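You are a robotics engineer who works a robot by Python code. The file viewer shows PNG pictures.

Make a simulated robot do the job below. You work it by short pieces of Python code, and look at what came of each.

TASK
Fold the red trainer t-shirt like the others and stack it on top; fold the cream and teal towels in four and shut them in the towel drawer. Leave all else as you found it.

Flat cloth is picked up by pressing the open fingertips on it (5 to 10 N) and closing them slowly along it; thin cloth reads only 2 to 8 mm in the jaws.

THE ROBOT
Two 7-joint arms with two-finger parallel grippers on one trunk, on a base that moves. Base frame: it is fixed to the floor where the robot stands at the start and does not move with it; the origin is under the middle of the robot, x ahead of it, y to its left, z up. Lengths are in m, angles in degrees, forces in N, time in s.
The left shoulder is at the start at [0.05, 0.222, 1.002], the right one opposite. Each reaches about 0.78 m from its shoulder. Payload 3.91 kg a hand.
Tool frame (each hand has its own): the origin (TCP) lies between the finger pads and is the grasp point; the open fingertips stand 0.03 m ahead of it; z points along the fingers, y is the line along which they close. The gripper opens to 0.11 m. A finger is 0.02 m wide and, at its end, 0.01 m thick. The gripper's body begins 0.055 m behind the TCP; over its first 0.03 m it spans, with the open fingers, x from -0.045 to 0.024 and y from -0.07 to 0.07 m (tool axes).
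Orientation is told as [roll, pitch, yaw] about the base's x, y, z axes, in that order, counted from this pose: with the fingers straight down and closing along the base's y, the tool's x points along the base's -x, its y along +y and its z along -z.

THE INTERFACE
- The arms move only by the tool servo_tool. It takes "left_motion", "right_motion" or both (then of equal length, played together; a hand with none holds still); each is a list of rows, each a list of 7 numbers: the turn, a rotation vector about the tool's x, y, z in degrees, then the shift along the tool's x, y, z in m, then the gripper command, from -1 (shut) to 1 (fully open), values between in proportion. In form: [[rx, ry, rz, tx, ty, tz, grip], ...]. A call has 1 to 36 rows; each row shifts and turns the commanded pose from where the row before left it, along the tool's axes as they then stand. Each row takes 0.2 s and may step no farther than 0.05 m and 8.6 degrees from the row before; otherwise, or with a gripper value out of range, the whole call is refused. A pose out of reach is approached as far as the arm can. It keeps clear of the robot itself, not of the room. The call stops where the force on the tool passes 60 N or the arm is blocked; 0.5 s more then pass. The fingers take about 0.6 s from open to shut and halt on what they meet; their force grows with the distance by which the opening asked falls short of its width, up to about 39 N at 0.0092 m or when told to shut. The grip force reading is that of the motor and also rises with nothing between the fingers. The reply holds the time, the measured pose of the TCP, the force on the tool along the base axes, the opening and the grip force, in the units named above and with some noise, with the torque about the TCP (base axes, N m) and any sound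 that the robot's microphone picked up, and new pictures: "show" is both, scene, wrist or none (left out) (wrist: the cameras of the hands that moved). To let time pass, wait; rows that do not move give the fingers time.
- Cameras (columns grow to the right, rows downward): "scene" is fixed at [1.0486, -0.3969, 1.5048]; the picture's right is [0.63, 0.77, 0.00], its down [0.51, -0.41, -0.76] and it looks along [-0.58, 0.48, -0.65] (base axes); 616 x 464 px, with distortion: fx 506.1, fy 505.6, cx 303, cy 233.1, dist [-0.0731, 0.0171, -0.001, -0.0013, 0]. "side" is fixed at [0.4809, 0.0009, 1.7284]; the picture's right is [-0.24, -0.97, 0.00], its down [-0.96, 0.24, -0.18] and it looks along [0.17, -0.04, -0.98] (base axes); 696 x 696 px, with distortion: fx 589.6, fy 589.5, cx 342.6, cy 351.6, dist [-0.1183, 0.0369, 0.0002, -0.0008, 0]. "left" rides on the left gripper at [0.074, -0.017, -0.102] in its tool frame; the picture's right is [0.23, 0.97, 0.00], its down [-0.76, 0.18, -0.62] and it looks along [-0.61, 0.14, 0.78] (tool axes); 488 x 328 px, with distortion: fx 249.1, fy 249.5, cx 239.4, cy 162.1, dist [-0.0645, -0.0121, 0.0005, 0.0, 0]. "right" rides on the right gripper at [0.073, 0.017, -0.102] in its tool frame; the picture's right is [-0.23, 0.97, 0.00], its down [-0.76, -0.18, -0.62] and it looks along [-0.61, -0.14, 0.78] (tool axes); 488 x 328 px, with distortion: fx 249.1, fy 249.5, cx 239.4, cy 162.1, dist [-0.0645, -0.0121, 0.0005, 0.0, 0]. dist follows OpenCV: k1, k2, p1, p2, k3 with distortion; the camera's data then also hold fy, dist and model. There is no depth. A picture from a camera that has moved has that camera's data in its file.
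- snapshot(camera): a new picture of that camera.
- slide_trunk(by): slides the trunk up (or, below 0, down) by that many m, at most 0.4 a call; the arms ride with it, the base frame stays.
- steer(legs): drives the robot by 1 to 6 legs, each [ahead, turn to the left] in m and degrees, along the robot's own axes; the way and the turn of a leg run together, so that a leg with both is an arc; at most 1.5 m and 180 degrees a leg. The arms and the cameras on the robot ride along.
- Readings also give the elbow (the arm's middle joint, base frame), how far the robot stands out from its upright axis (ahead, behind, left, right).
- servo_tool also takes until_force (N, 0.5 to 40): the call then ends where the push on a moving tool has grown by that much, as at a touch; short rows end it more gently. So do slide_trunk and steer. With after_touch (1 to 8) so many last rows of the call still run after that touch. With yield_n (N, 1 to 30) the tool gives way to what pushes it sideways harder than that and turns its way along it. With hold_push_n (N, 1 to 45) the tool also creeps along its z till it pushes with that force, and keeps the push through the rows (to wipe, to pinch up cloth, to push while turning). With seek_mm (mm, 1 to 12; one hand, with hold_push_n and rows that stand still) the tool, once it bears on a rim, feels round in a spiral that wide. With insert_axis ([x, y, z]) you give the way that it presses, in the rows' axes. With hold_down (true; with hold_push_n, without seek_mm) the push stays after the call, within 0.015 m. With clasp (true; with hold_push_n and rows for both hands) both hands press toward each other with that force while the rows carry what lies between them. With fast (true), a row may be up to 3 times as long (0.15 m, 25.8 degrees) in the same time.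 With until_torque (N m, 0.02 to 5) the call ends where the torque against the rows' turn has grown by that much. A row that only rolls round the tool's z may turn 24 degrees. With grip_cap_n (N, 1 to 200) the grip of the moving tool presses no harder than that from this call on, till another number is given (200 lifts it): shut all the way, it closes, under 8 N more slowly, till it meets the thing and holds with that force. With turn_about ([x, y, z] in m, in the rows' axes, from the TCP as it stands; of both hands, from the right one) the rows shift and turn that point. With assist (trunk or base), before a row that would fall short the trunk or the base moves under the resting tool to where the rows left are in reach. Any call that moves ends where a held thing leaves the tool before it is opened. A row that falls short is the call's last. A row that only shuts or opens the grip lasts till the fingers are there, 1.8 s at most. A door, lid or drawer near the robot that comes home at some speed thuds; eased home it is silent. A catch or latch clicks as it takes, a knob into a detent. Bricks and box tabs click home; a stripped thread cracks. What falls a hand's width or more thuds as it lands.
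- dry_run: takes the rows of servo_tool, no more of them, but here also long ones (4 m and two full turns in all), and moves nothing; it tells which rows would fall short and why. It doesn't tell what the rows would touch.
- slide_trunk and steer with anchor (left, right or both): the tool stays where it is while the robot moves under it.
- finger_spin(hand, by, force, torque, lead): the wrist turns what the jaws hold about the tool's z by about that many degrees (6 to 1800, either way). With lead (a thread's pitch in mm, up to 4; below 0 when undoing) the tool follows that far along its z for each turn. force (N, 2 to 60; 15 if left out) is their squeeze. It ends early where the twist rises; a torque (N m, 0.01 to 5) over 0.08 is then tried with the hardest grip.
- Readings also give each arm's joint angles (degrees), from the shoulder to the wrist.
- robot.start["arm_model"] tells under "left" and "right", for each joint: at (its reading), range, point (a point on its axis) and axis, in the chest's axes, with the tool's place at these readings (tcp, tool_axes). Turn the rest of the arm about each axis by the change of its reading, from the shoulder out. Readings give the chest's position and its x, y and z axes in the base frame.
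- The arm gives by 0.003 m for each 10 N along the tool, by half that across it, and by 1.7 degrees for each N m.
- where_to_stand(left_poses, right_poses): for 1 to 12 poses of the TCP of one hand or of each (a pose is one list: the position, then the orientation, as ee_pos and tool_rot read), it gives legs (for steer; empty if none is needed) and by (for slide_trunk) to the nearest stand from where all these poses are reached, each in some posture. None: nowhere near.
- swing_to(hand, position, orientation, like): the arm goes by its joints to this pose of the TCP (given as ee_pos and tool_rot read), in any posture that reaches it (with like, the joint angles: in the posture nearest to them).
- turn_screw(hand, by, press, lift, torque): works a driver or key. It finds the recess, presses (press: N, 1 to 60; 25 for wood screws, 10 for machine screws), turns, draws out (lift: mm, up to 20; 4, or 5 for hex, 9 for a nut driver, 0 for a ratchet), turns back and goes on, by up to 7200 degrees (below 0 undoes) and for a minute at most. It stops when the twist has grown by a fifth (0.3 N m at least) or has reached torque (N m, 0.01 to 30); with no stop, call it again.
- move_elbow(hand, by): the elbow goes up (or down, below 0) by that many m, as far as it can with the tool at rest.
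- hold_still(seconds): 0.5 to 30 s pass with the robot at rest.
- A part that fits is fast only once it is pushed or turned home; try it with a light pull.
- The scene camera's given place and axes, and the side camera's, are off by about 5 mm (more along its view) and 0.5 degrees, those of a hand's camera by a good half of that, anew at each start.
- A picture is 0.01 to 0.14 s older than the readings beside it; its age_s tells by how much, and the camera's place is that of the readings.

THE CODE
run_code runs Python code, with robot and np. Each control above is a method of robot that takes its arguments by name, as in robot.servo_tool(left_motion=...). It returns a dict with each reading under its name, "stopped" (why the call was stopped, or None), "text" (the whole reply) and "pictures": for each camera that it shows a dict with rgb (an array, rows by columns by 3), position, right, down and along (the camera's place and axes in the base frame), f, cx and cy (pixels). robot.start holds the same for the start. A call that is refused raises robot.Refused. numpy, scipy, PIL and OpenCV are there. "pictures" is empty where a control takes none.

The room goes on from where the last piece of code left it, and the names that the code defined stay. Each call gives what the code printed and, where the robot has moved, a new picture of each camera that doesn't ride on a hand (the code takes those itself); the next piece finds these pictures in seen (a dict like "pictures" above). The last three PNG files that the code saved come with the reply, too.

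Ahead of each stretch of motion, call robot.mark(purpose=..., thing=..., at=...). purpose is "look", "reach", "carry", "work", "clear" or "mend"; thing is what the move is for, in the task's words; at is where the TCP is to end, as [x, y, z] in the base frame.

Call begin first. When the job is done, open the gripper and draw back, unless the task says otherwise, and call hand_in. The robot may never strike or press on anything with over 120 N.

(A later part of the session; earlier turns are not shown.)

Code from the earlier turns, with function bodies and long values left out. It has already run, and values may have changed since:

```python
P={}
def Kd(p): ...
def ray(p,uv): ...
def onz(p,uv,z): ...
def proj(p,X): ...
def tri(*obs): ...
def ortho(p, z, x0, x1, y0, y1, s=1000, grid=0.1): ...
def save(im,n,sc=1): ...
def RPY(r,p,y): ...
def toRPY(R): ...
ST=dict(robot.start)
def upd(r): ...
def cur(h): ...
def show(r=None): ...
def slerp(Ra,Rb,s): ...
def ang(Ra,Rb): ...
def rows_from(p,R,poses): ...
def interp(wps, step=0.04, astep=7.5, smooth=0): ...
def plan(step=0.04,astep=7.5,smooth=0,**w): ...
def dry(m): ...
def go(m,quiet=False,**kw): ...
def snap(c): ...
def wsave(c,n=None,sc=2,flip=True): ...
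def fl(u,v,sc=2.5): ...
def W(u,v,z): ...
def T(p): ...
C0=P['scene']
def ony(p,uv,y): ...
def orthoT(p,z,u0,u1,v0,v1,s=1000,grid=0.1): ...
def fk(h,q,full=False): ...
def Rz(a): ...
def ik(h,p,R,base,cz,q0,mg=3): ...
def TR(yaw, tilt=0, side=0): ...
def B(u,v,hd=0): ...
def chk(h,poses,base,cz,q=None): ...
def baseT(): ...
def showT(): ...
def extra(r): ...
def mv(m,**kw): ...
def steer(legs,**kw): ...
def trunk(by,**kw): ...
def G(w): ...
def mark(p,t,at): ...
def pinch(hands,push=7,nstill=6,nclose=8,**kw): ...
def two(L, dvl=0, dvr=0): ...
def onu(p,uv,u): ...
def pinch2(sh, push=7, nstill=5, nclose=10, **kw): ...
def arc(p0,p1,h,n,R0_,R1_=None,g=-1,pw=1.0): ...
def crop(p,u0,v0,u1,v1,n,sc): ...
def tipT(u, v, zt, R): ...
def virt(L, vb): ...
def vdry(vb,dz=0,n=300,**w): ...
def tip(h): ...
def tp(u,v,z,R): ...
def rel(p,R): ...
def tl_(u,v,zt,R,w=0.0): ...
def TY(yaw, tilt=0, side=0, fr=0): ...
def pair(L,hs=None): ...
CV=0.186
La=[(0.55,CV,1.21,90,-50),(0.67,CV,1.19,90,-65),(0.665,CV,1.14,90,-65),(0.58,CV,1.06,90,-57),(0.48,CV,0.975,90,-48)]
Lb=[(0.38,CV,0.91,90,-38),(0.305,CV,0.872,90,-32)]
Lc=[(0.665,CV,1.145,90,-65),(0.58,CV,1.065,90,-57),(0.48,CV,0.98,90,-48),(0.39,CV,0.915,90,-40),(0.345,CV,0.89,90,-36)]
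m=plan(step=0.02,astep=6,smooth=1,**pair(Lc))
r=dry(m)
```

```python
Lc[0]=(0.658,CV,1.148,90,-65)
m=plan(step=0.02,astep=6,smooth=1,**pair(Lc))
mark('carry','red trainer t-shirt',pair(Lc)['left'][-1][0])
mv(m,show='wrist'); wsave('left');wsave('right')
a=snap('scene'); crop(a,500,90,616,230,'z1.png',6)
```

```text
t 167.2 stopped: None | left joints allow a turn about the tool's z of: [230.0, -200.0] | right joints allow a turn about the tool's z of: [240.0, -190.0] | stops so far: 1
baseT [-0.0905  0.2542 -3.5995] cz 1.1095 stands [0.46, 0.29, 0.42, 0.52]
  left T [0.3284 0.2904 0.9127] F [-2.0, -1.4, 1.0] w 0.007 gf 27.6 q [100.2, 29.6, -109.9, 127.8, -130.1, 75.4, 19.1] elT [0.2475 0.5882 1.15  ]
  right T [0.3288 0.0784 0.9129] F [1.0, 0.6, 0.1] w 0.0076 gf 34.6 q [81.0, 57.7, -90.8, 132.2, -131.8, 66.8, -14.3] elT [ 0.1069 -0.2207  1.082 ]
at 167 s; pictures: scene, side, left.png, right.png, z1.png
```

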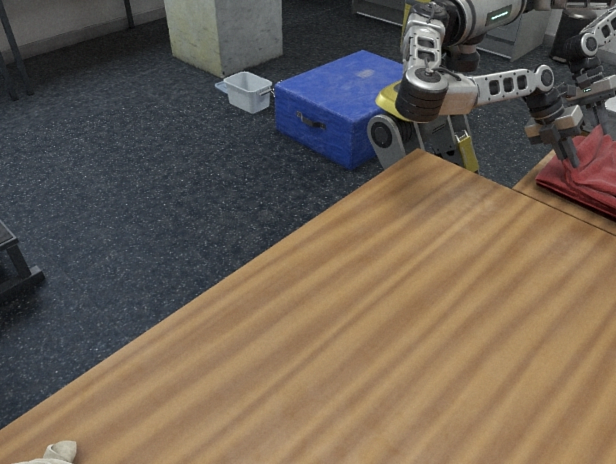

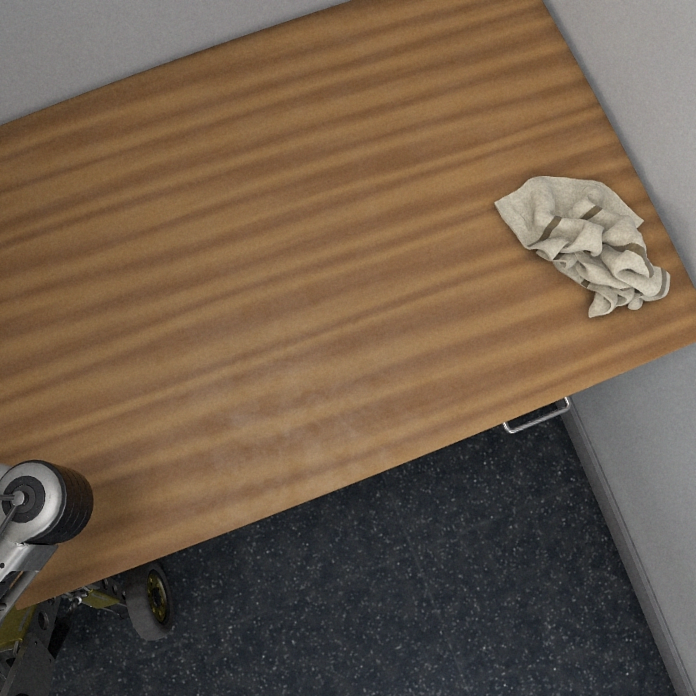

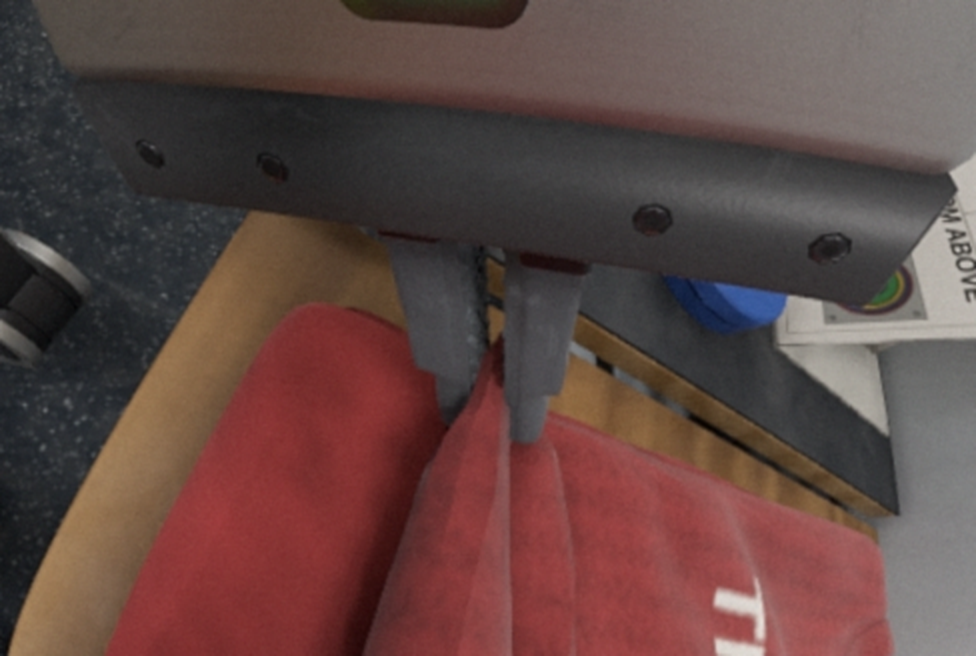

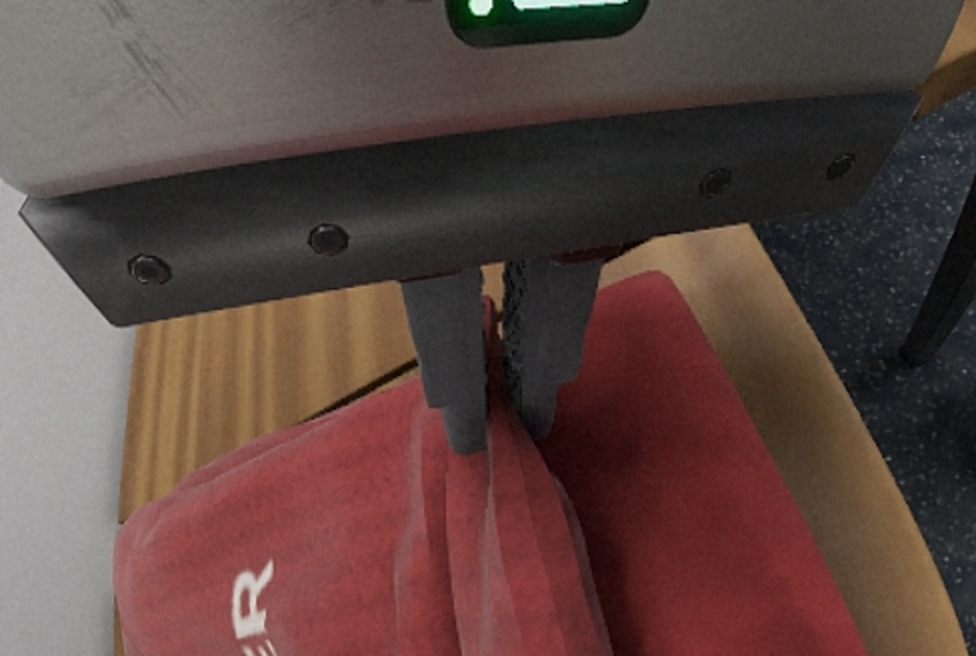

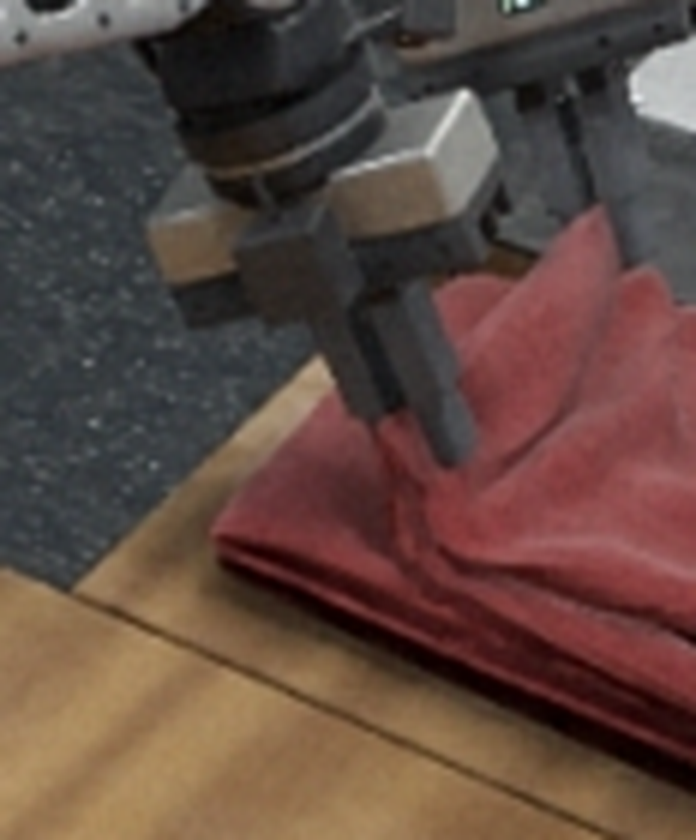

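```python
Lp,Rp=P['left'],P['right']
save(np.hstack([orthoT(Lp,0.87,0.2,0.75,0.0,0.4,s=1500,grid=0.05),orthoT(Rp,0.87,0.2,0.75,0.0,0.4,s=1500,grid=0.05)]),'o1.png')
print(T(onz(Lp,fl(722,603,2),0.872)),T(onz(Lp,fl(760,600,2),0.872)),T(onz(Lp,fl(878,545,2),0.865)),T(onz(Rp,fl(118,540,2),0.865)))
print('stack near',T(onz(Lp,fl(230,410,2),0.848)),T(onz(Rp,fl(740,410,2),0.848)),T(onz(Rp,fl(665,272,2),0.848)),T(onz(Lp,fl(310,304,2),0.848)))
```

```text
[0.4831 0.2592 0.872 ] [0.512  0.2657 0.872 ] [0.6702 0.328  0.865 ] [0.6674 0.052  0.865 ]
stack near [0.2798 0.2665 0.848 ] [0.2854 0.1012 0.848 ] [0.2885 0.047  0.848 ] [0.2867 0.3098 0.848 ]
at 167 s; pictures: o1.png
```

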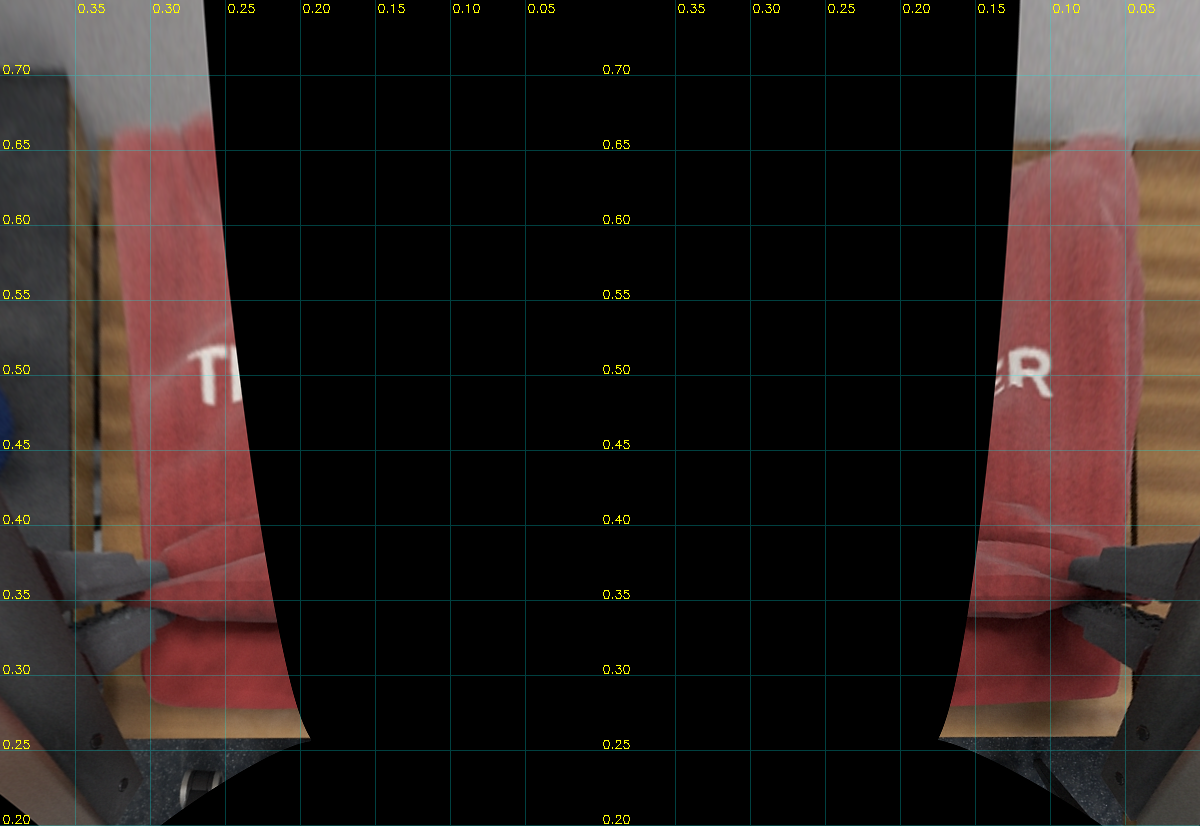

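```python
Ld=[(0.32,CV,0.879,90,-35),(0.303,CV,0.872,90,-35)]
m=plan(step=0.012,astep=6,**pair(Ld)); r=dry(m)
if 'every row is in reach' in r['text']:
    mark('carry','red trainer t-shirt',pair(Ld)['left'][-1][0]); mv(m)
    Le=[(0.306,CV,0.875,90,-35,G(0.02)),(0.305,CV,0.881,90,-35,G(0.034)),(0.285,CV,0.89,90,-33,G(0.04)),(0.262,CV,0.915,90,-28,G(0.04)),(0.27,CV,0.99,90,-22,G(0.05)),(0.36,CV,1.08,90,-22,G(0.06))]
    m=plan(step=0.03,astep=6,**pair(Le)); r=dry(m)
    if 'every row is in reach' in r['text']:
        mark('clear','red trainer t-shirt',pair(Le)['left'][-1][0]); mv(m,show='wrist'); wsave('left');wsave('right')
        a=snap('scene'); crop(a,500,90,616,230,'z1.png',6)
```

```text
every row is in reach
t 168.7 stopped: None | left joints allow a turn about the tool's z of: [240.0, -190.0] | right joints allow a turn about the tool's z of: [240.0, -190.0] | stops so far: 1
baseT [-0.0905  0.2542 -3.5995] cz 1.1093 stands [0.42, 0.29, 0.41, 0.53]
  left T [0.2864 0.2906 0.8967] F [-0.5, -1.0, 1.3] w 0.007 gf 28.2 q [98.4, 27.5, -111.6, 134.2, -133.1, 79.9, 26.6] elT [0.2523 0.5776 1.142 ]
  right T [0.287  0.0788 0.8971] F [1.4, 0.8, 1.9] w 0.0078 gf 33.8 q [77.7, 60.5, -92.2, 139.7, -136.7, 69.3, -9.8] elT [ 0.0929 -0.228   1.074 ]
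right hand would fall short: row 4, 5 (row 4: joint 4 at its end (1 is at the shoulder); short by 0.005 m and 0.0 degrees; another posture of the arm reaches the last pose; with assist the robot looks for a place from which the rows are in reach)
at 169 s; pictures: scene, side
```

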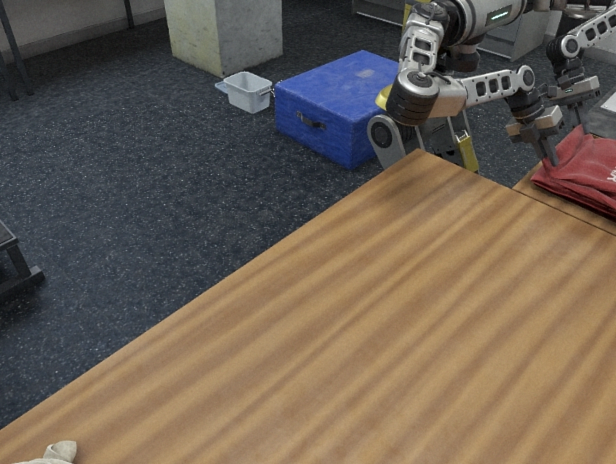

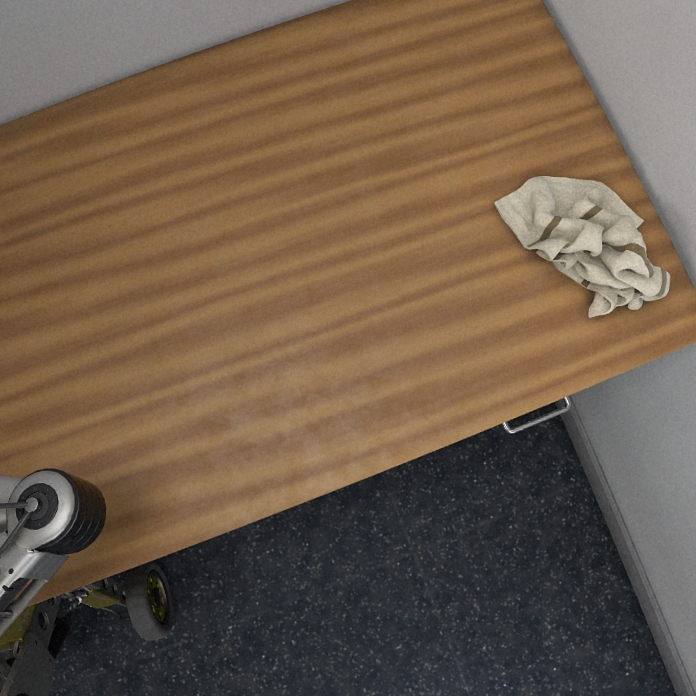

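```python
Le=[(0.306,CV,0.875,90,-33,G(0.02)),(0.303,CV,0.881,90,-30,G(0.034)),(0.283,CV,0.89,90,-22,G(0.04)),(0.265,CV,0.915,90,-14,G(0.04)),(0.275,CV,0.99,90,-12,G(0.05)),(0.42,CV,1.10,90,-15,G(0.06))]
m=plan(step=0.03,astep=7,**pair(Le)); r=dry(m)
if 'every row is in reach' in r['text']:
    mark('clear','red trainer t-shirt',pair(Le)['left'][-1][0]); mv(m,show='wrist'); wsave('left');wsave('right')
    a=snap('scene'); crop(a,500,90,616,230,'z1.png',6)
```

```text
every row is in reach
t 176.8 stopped: None | left joints allow a turn about the tool's z of: [140.0, -200.0] | right joints allow a turn about the tool's z of: [220.0, -130.0] | stops so far: 1
baseT [-0.0905  0.2542 -3.5995] cz 1.1094 stands [0.56, 0.29, 0.39, 0.45]
  left T [0.4117 0.2922 1.1289] F [-3.5, -0.7, 0.5] w 0.0585 gf 0.0 q [115.3, 23.9, -87.7, 83.0, -78.6, 92.1, -26.5] elT [0.2331 0.5608 1.23  ]
  right T [0.4119 0.079  1.1273] F [-1.1, 1.0, -0.3] w 0.0589 gf 0.0 q [106.9, 35.5, -76.8, 84.3, -82.0, 96.4, -42.9] elT [ 0.1792 -0.1409  1.188 ]
at 177 s; pictures: scene, side, left.png, right.png, z1.png
```

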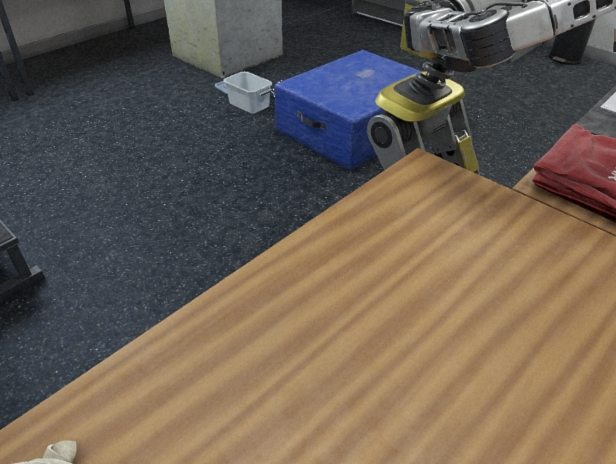

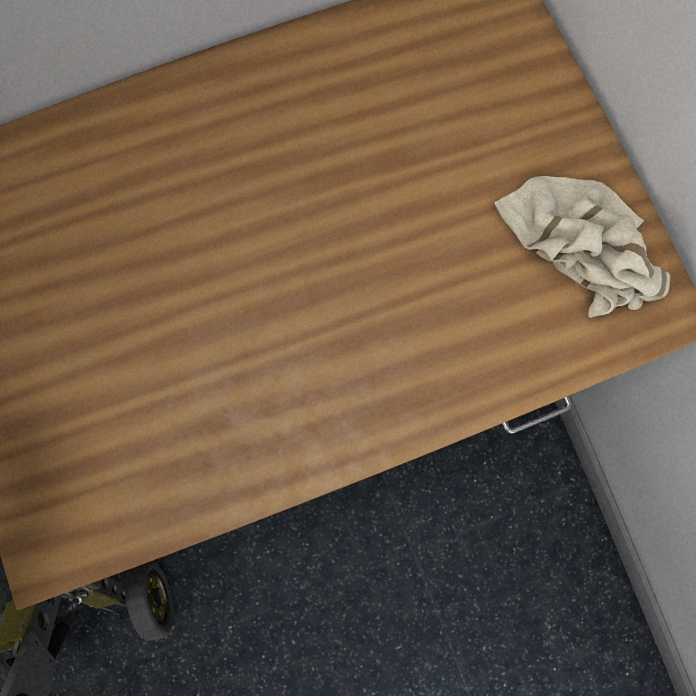

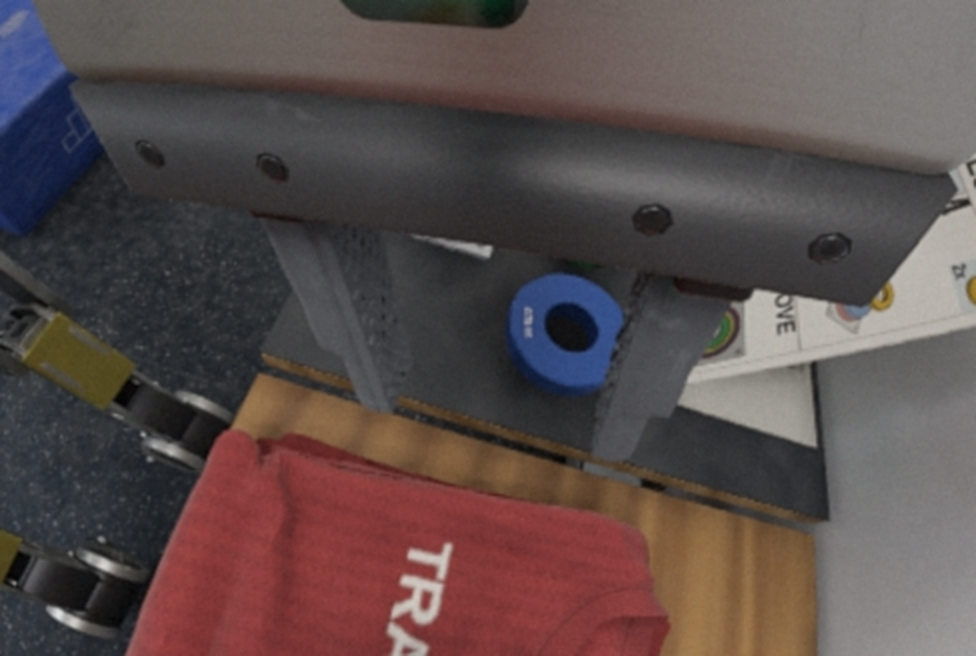

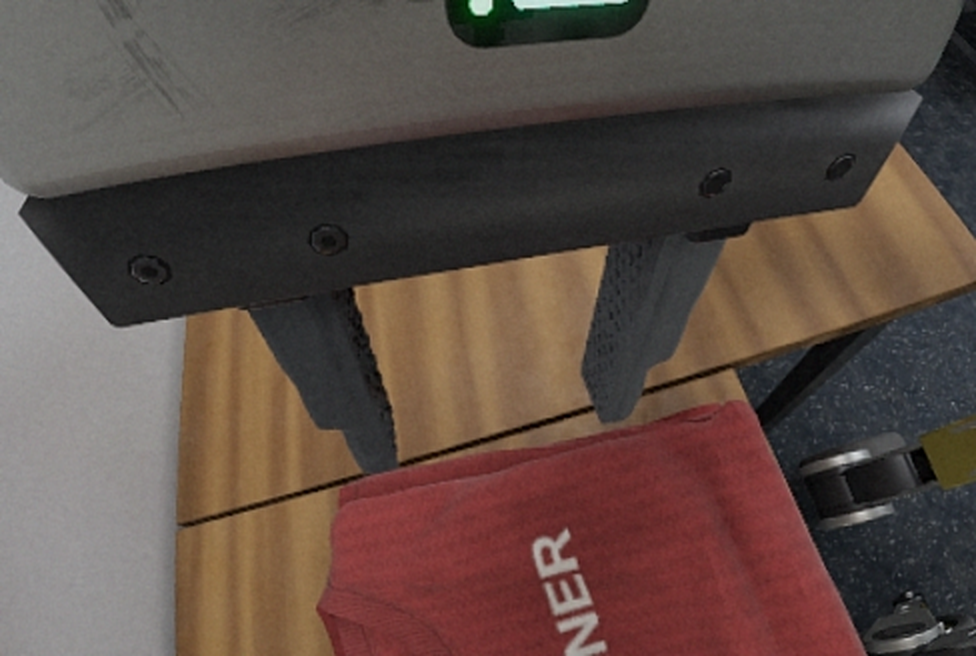

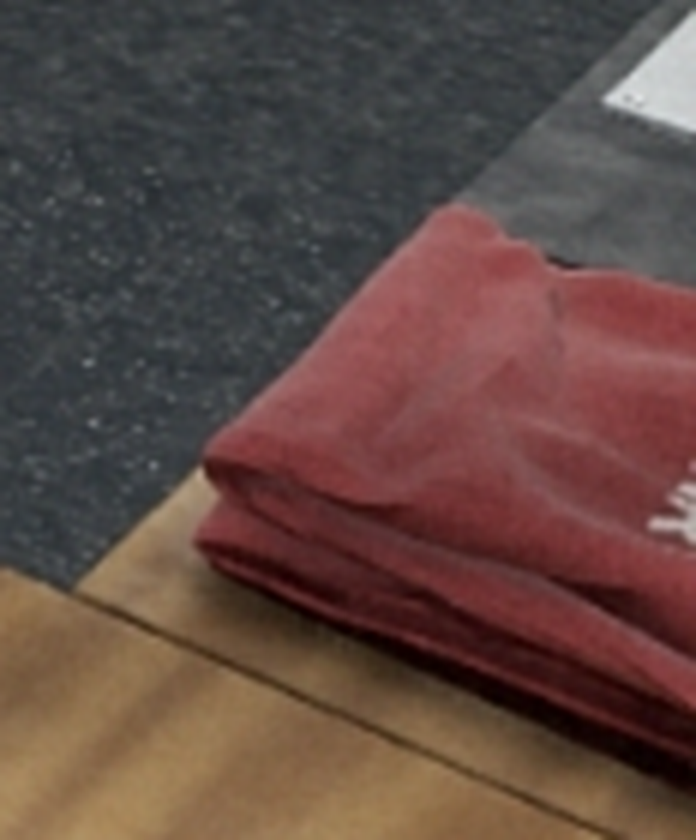

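```python
Lp,Rp=P['left'],P['right']
save(np.hstack([orthoT(Lp,0.868,0.2,0.75,0.0,0.4,s=1500,grid=0.05),orthoT(Rp,0.868,0.2,0.75,0.0,0.4,s=1500,grid=0.05)]),'o1.png')
X,e=tri((Rp,fl(742,403,2)),(a,(500+205/6,90+452/6)));print('fold corner R',T(X),e)
X,e=tri((Lp,fl(230,432,2)),(a,(500+452/6,90+205/6)));print('fold corner L',T(X),e)
print('stack corner now',T(onz(a,(500+193/6,90+540/6),0.848)),'before',T(onz(C0,(536.3,179),0.848)))
crop(C0,500,90,616,230,'z2.png',6)
```

```text
fold corner R [0.2763 0.056  0.8715] [0.0002, 0.0002]
fold corner L [0.276  0.3019 0.8832] [0.0005, 0.0005]
stack corner now [0.2887 0.0331 0.848 ] before [0.2941 0.0439 0.848 ]
at 177 s; pictures: o1.png, z2.png
```

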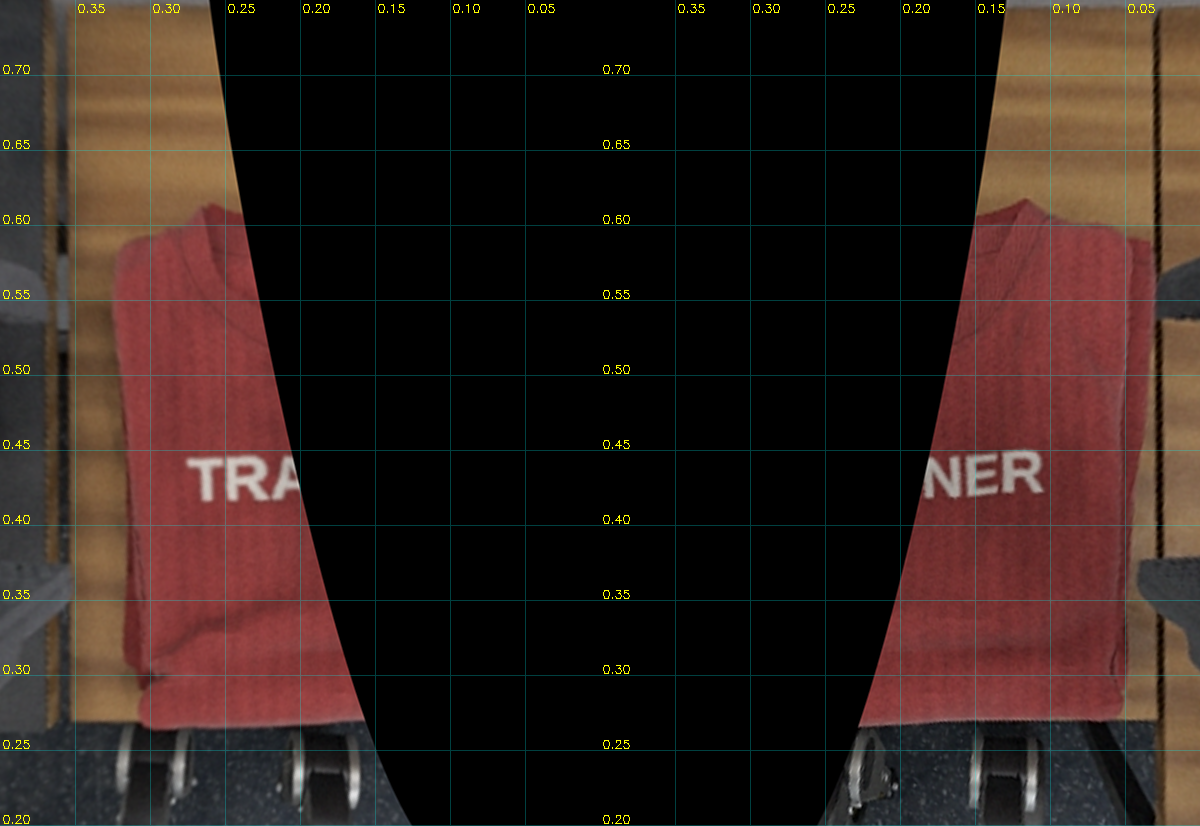

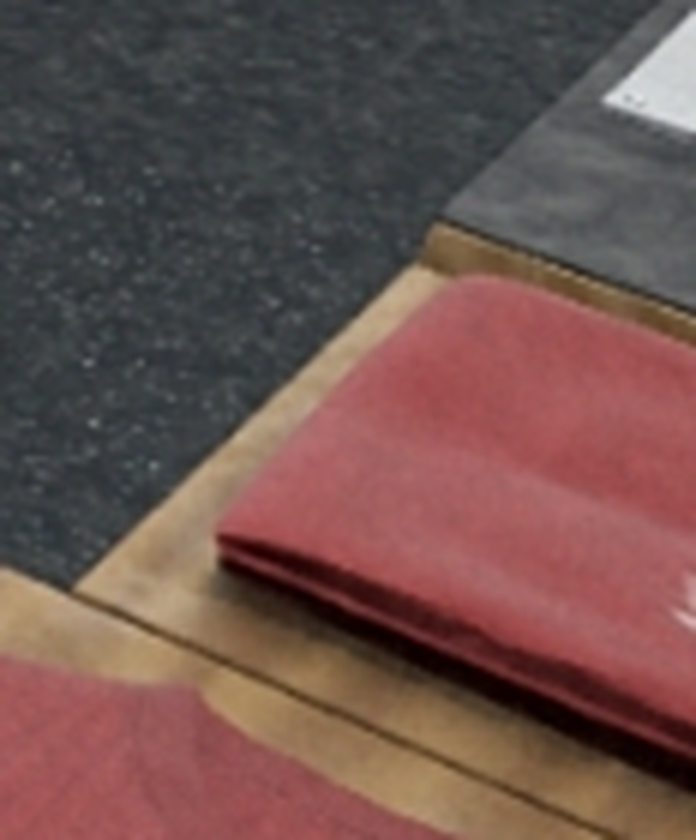

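```python
def RB(f,l,z):
    b=ST['robot x, y, heading']; return Rz(b[2])@np.array([f,l,0])+[b[0],b[1],z]
def RO(yaw,tilt=0,side=0):
    return Rz(baseT()[2])@TR(yaw,tilt,side)
m=plan(step=0.04,astep=8.4,left=[(RB(0.42,0.16,1.17),RO(0,12),G(0.06))],right=[(RB(0.42,-0.16,1.17),RO(0,12),G(0.06))]); r=dry(m)
if 'every row is in reach' in r['text']:
    mark('clear','red trainer t-shirt',RB(0.42,0.16,1.17)); mv(m)
    mark('reach','teal towel',W(0.25,1.35,1.17))
    steer([[-0.17,0],[0,93.6],[0.92,0],[0.25,-90]])
    snap('left');snap('right');wsave('left');wsave('right')
```

```text
every row is in reach
t 179.6 stopped: None | left joints allow a turn about the tool's z of: [50.0, -310.0] | right joints allow a turn about the tool's z of: [310.0, -50.0] | stops so far: 1
baseT [-0.0905  0.2542 -3.5995] cz 1.11 stands [0.45, 0.29, 0.46, 0.46]
  left T [0.339  0.3862 1.1697] F [-1.6, -1.5, -0.8] w 0.0585 gf 0.1 q [124.4, 38.7, -86.9, 97.7, -70.1, 104.3, -118.0] elT [0.1864 0.632  1.249 ]
  right T [0.3188 0.0684 1.1698] F [0.9, 1.4, 0.5] w 0.0589 gf 0.0 q [124.2, 39.6, -86.5, 98.3, -70.3, 104.6, -118.3] elT [ 0.137  -0.1559  1.247 ]
t 193.3 stopped: None | stops so far: 1 | cut short: leg 4
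baseT [-0.1098  1.3595  1.3005] cz 1.11 stands [0.45, 0.29, 0.46, 0.46]
  left T [0.3056 1.5246 1.1695] F [-1.2, -1.3, -1.4] w 0.0585 gf 0.2 q [124.3, 38.7, -86.7, 97.7, -70.1, 104.5, -117.9] elT [0.1341 1.7568 1.249 ]
  right T [0.3115 1.2062 1.1694] F [0.6, 1.9, 0.9] w 0.0589 gf 0.1 q [124.1, 39.6, -86.3, 98.3, -70.4, 104.6, -118.1] elT [0.1491 0.968  1.247 ]
at 193 s; pictures: scene, side, left.png, right.png
```

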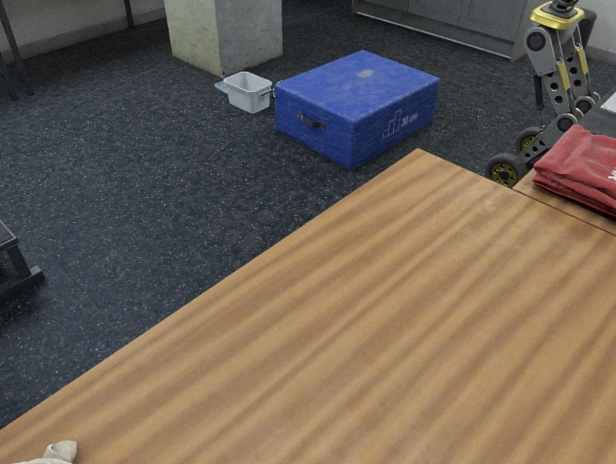

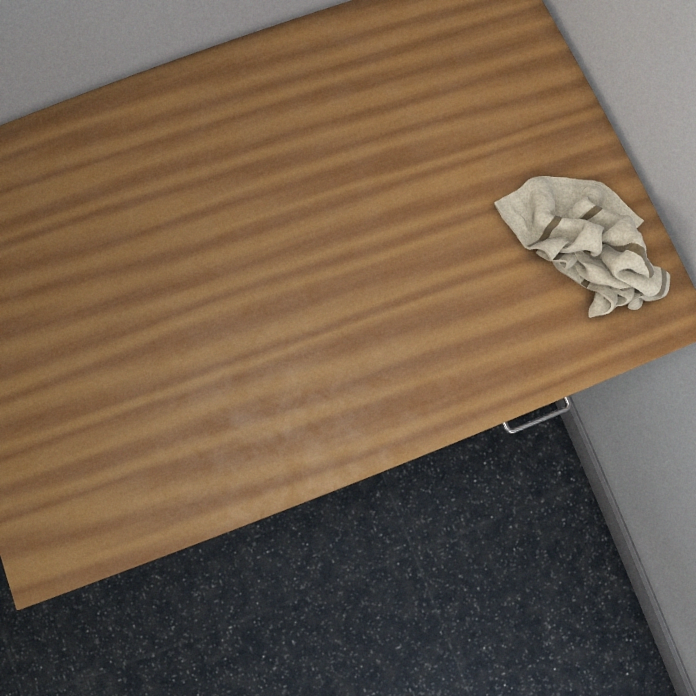

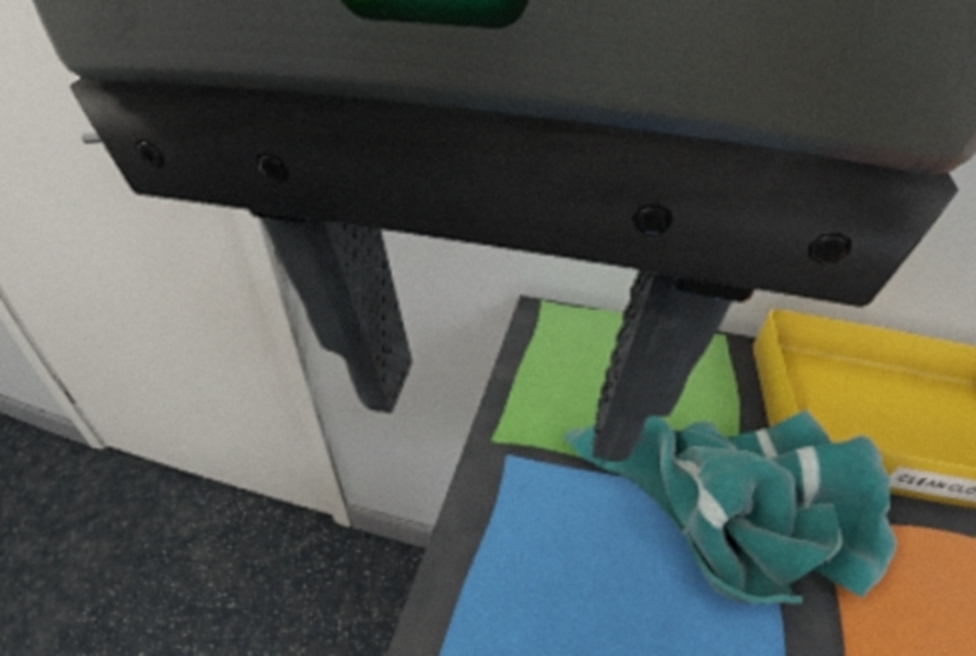

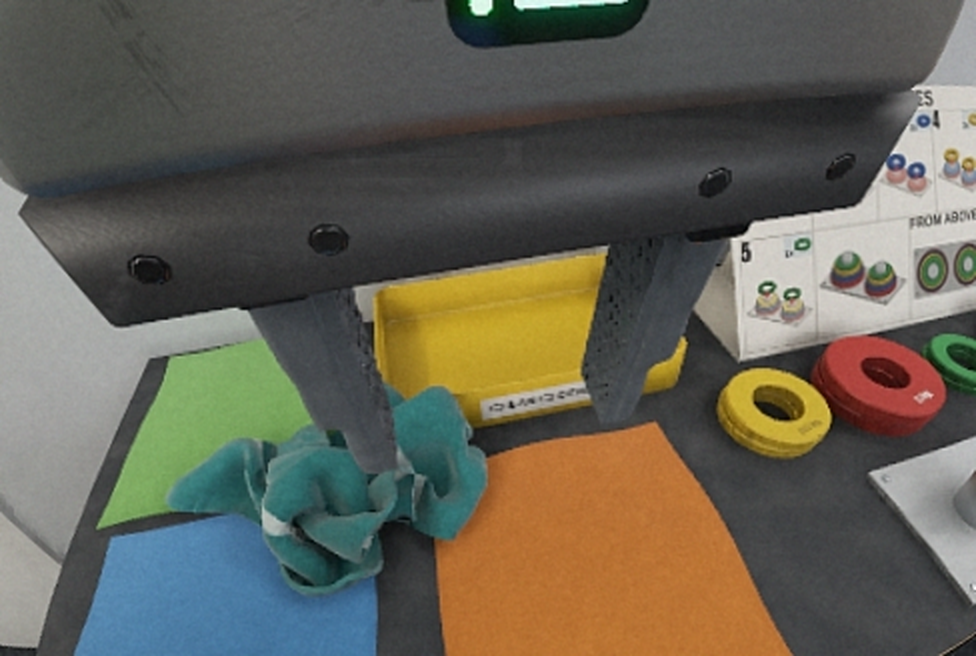

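```python
Lp,Rp=P['left'],P['right']; TL0,TR0=Lp,Rp
def fcrop(p,u0,v0,u1,v1,n,sc):
    im=p['rgb'][::-1,::-1]; save(np.ascontiguousarray(im[v0:v1,u0:u1]),n,sc)
fcrop(Lp,270,190,470,320,'z1.png',6); fcrop(Rp,70,180,270,310,'z2.png',6)
for n,l,r in [('blue corner',(506,455),(110,537)),('green corner',(492,440),(97,529)),('left corner',(569,436),(167,497)),('front corner',(801,600),(382,568)),('right corner',(865,596),(452,539)),('stripe',(716,522),(272,527))]:
    X,e=tri((Lp,fl(*l,2)),(Rp,fl(*r,2)));print(n,T(X),e)
```

```text
blue corner [0.5056 1.5514 0.8463] [0.0027, 0.0027]
green corner [0.5182 1.5691 0.8464] [0.0038, 0.0038]
left corner [0.5308 1.4946 0.8624] [0.0043, 0.0043]
front corner [0.4182 1.2923 0.8637] [0.002, 0.002]
right corner [0.4335 1.2338 0.8597] [0.0027, 0.0027]
stripe [0.4495 1.3706 0.9006] [0.001, 0.001]
at 193 s; pictures: z1.png, z2.png
```

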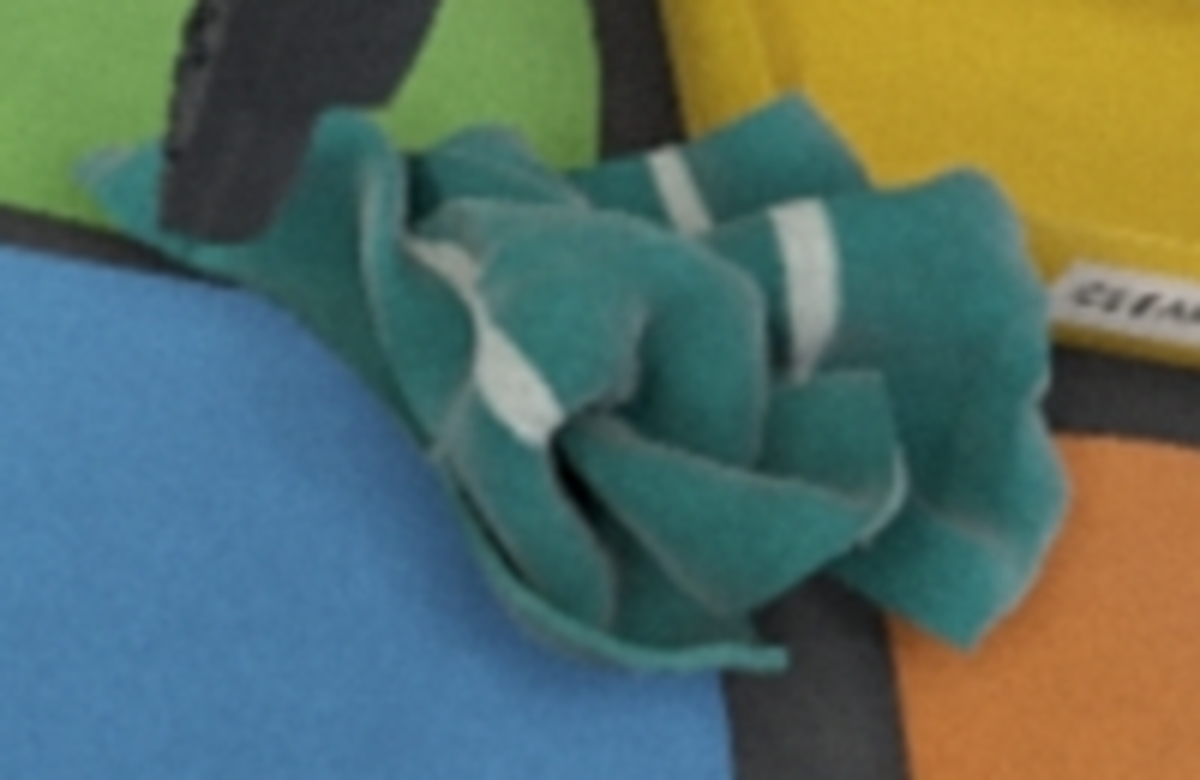

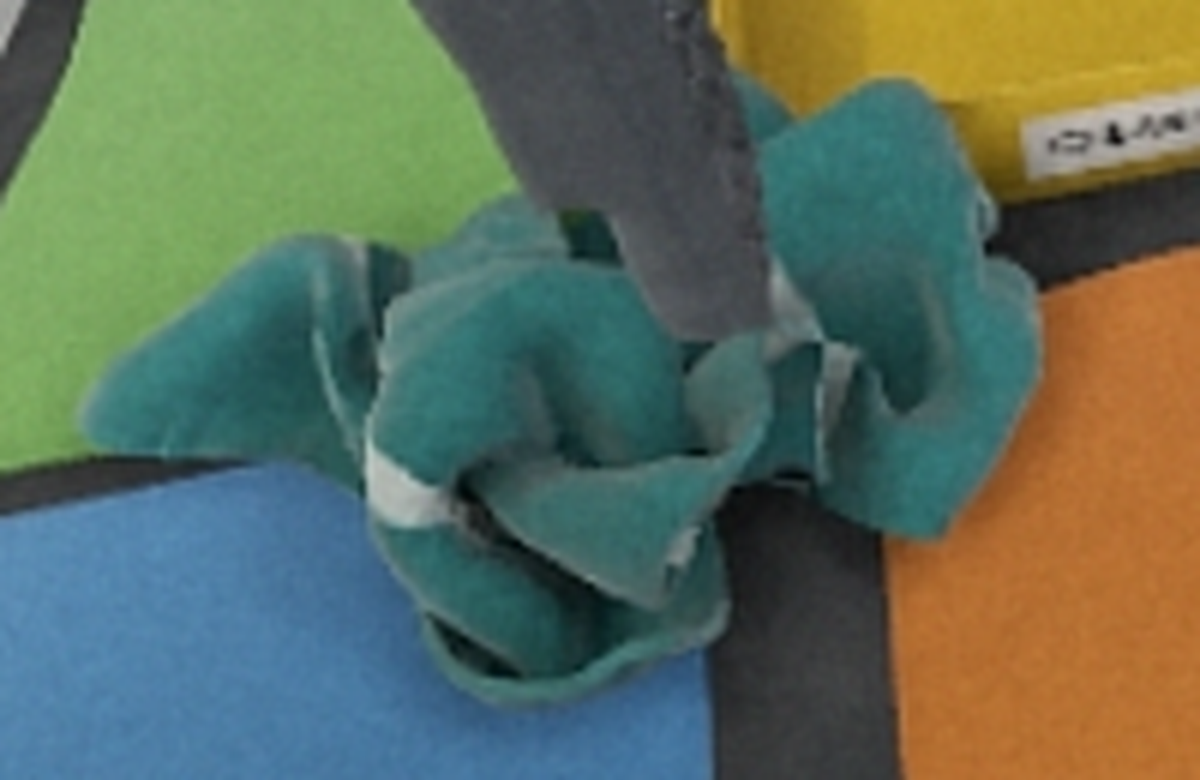

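```python
save(np.hstack([orthoT(TL0,0.846,0.3,0.8,1.15,1.62,s=1400,grid=0.05),orthoT(TR0,0.846,0.3,0.8,1.15,1.62,s=1400,grid=0.05)]),'o1.png')
mark('reach','teal towel',W(0.52,1.48,1.0))
steer([[0.08,0]])
g=G(0.05)
AL=TR(70,0,-6); AR=TR(-90,0,8)
m=plan(step=0.04,astep=8.4,left=[(tp(0.515,1.485,0.97,AL),AL,g)],right=[(tp(0.415,1.295,0.97,AR),AR,g)]); r=dry(m)
if 'every row is in reach' in r['text']:
    mv(m,show='wrist'); wsave('left');wsave('right')
```

```text
t 194.8 stopped: None | stops so far: 1
baseT [-0.0335  1.3582  1.6005] cz 1.11 stands [0.45, 0.29, 0.46, 0.46]
  left T [0.3827 1.5257 1.1695] F [-2.5, -1.4, 0.4] w 0.0585 gf 0.0 q [124.3, 38.7, -86.7, 97.7, -70.1, 104.4, -117.9] elT [0.2118 1.7583 1.249 ]
  right T [0.3883 1.2076 1.1695] F [-0.2, 0.5, 0.4] w 0.0589 gf 0.0 q [124.1, 39.6, -86.3, 98.3, -70.4, 104.7, -118.1] elT [0.2259 0.9697 1.247 ]
every row is in reach
t 197.8 stopped: None | left joints allow a turn about the tool's z of: [100.0, -250.0] | right joints allow a turn about the tool's z of: [220.0, -150.0] | stops so far: 1
baseT [-0.0332  1.3583  1.6005] cz 1.1105 stands [0.61, 0.29, 0.38, 0.42]
  left T [0.5158 1.4879 0.9996] F [-3.3, 0.4, -0.9] w 0.0496 gf 0.0 q [103.8, 22.2, -99.2, 65.4, -72.0, 87.9, -68.8] elT [0.2873 1.6835 1.175 ]
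  right T [0.4156 1.2908 0.9987] F [-0.5, 0.5, 0.6] w 0.05 gf 0.1 q [109.2, 30.4, -100.8, 96.5, -70.2, 80.2, -24.9] elT [0.2782 1.0106 1.194 ]
at 198 s; pictures: scene, side, o1.png, left.png, right.png
```

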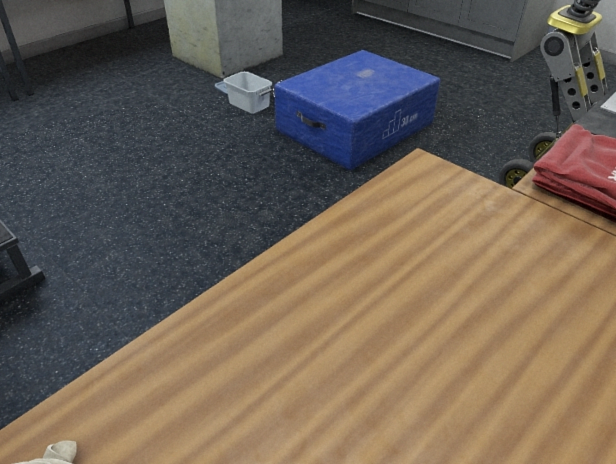

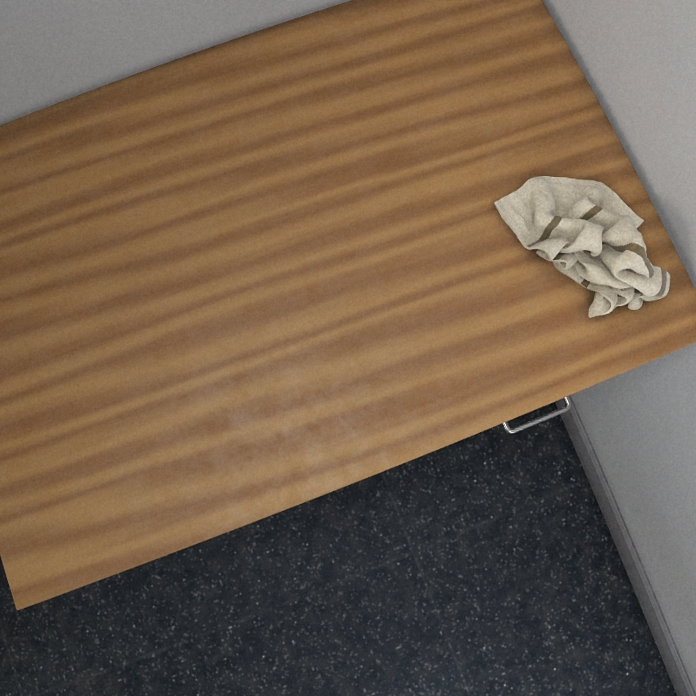

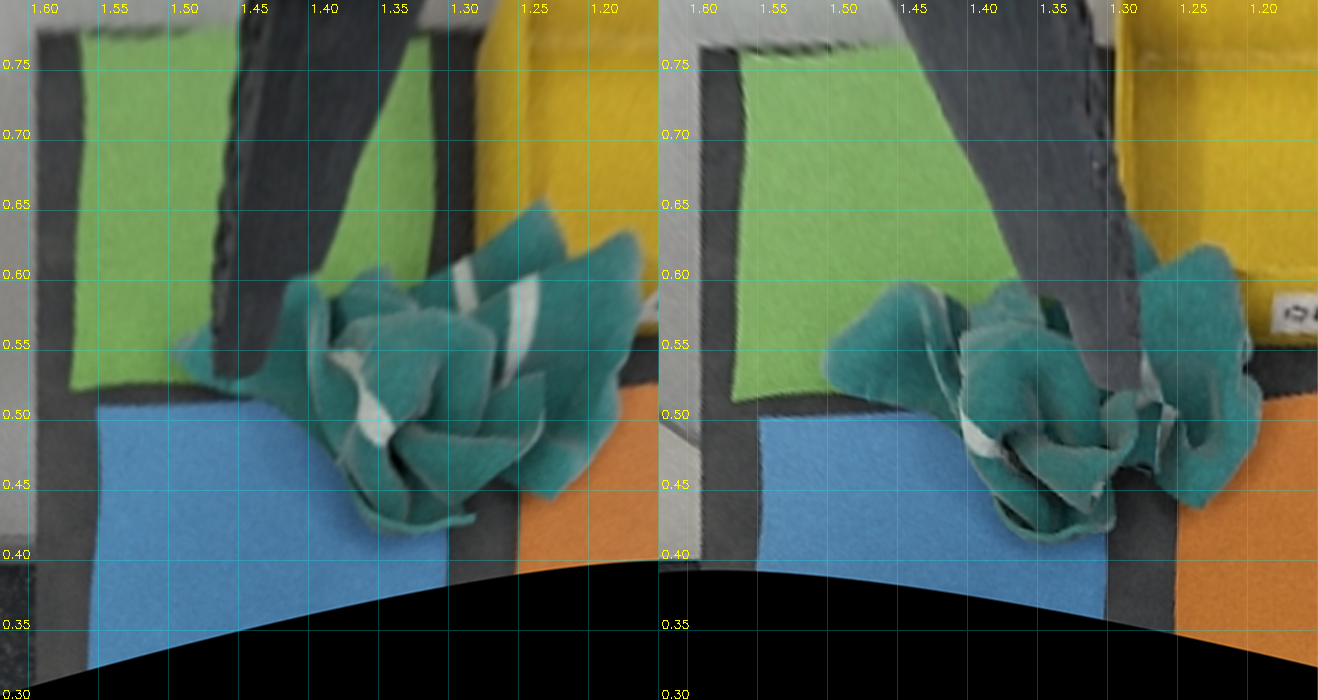

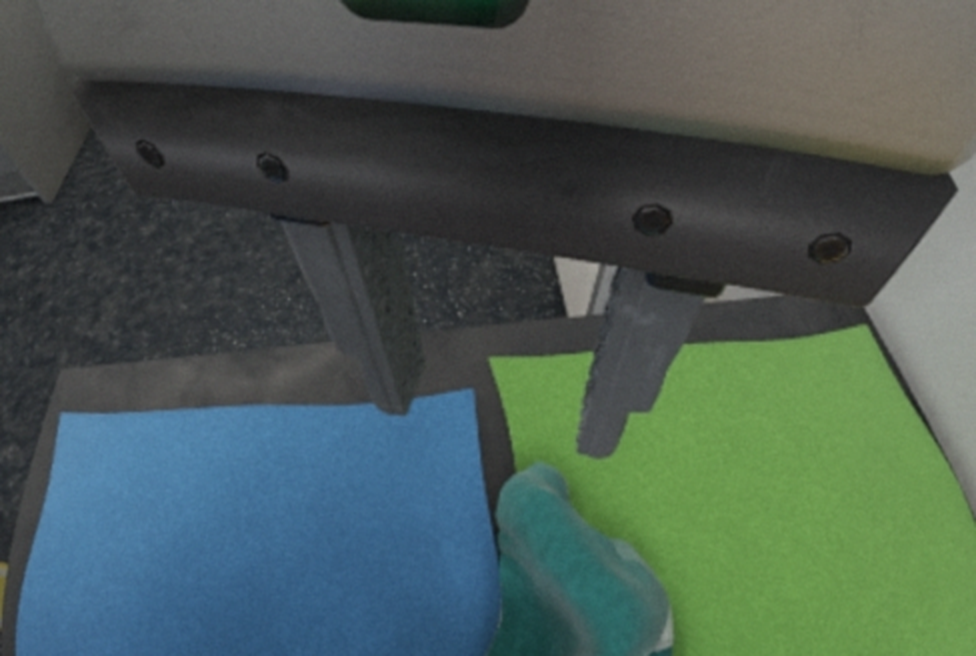

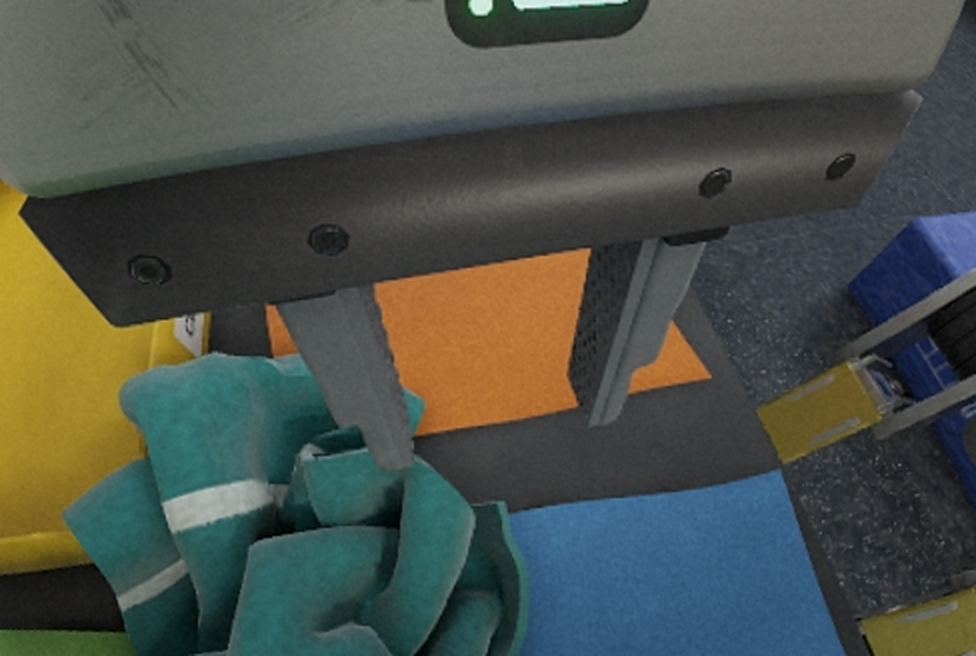

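```python
Lp,Rp=P['left'],P['right']
def f1(u,v): return fl(u,v,1)
for n,o in dict(front=[(Rp,fl(505,502,2)),(TL0,fl(801,600,2)),(TR0,fl(382,568,2))],
  fold=[(Rp,fl(474,514,2)),(TL0,f1(390.8,292.5)),(TR0,f1(180,281.7))],
  left=[(Lp,fl(540,466,2)),(TL0,fl(569,436,2)),(TR0,fl(167,497,2))],
  ridge=[(Lp,fl(590,640,2)),(TL0,f1(270+340/6,190+115/6)),(TR0,f1(70+320/6,180+240/6))],
  blue=[(Lp,fl(472,390,2)),(TL0,fl(506,455,2)),(TR0,fl(110,537,2))],
  green=[(Lp,fl(489,357,2)),(TL0,fl(492,440,2)),(TR0,fl(97,529,2))],
  far=[(Rp,fl(64,516,2)),(TL0,f1(270+800/6,190+92/6))]).items():
    X,e=tri(*o); print(n,T(X),e)
for uv in[(507,520),(518,550),(526,590),(524,640)]: print(T(onz(Rp,fl(*uv,2),0.868)))
fcrop(Rp,190,200,300,328,'z1.png',7); fcrop(Lp,220,200,360,328,'z2.png',7)
```

```text
front [0.4125 1.2971 0.8708] [0.0073, 0.0037, 0.0062]
fold [0.4243 1.3077 0.8686] [0.0023, 0.0029, 0.0031]
left [0.5381 1.4979 0.8556] [0.0034, 0.0045, 0.006]
ridge [0.5494 1.4165 0.8931] [0.0067, 0.0049, 0.0073]
blue [0.5091 1.5533 0.8425] [0.0013, 0.0025, 0.0035]
green [0.5214 1.5717 0.8436] [0.0025, 0.0035, 0.0047]
far [0.5724 1.2871 0.9264] [0.0017, 0.0017]
[0.4099 1.3113 0.868 ]
[0.4082 1.3252 0.868 ]
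[0.4089 1.3422 0.868 ]
[0.4146 1.361  0.868 ]
at 198 s; pictures: z1.png, z2.png
```

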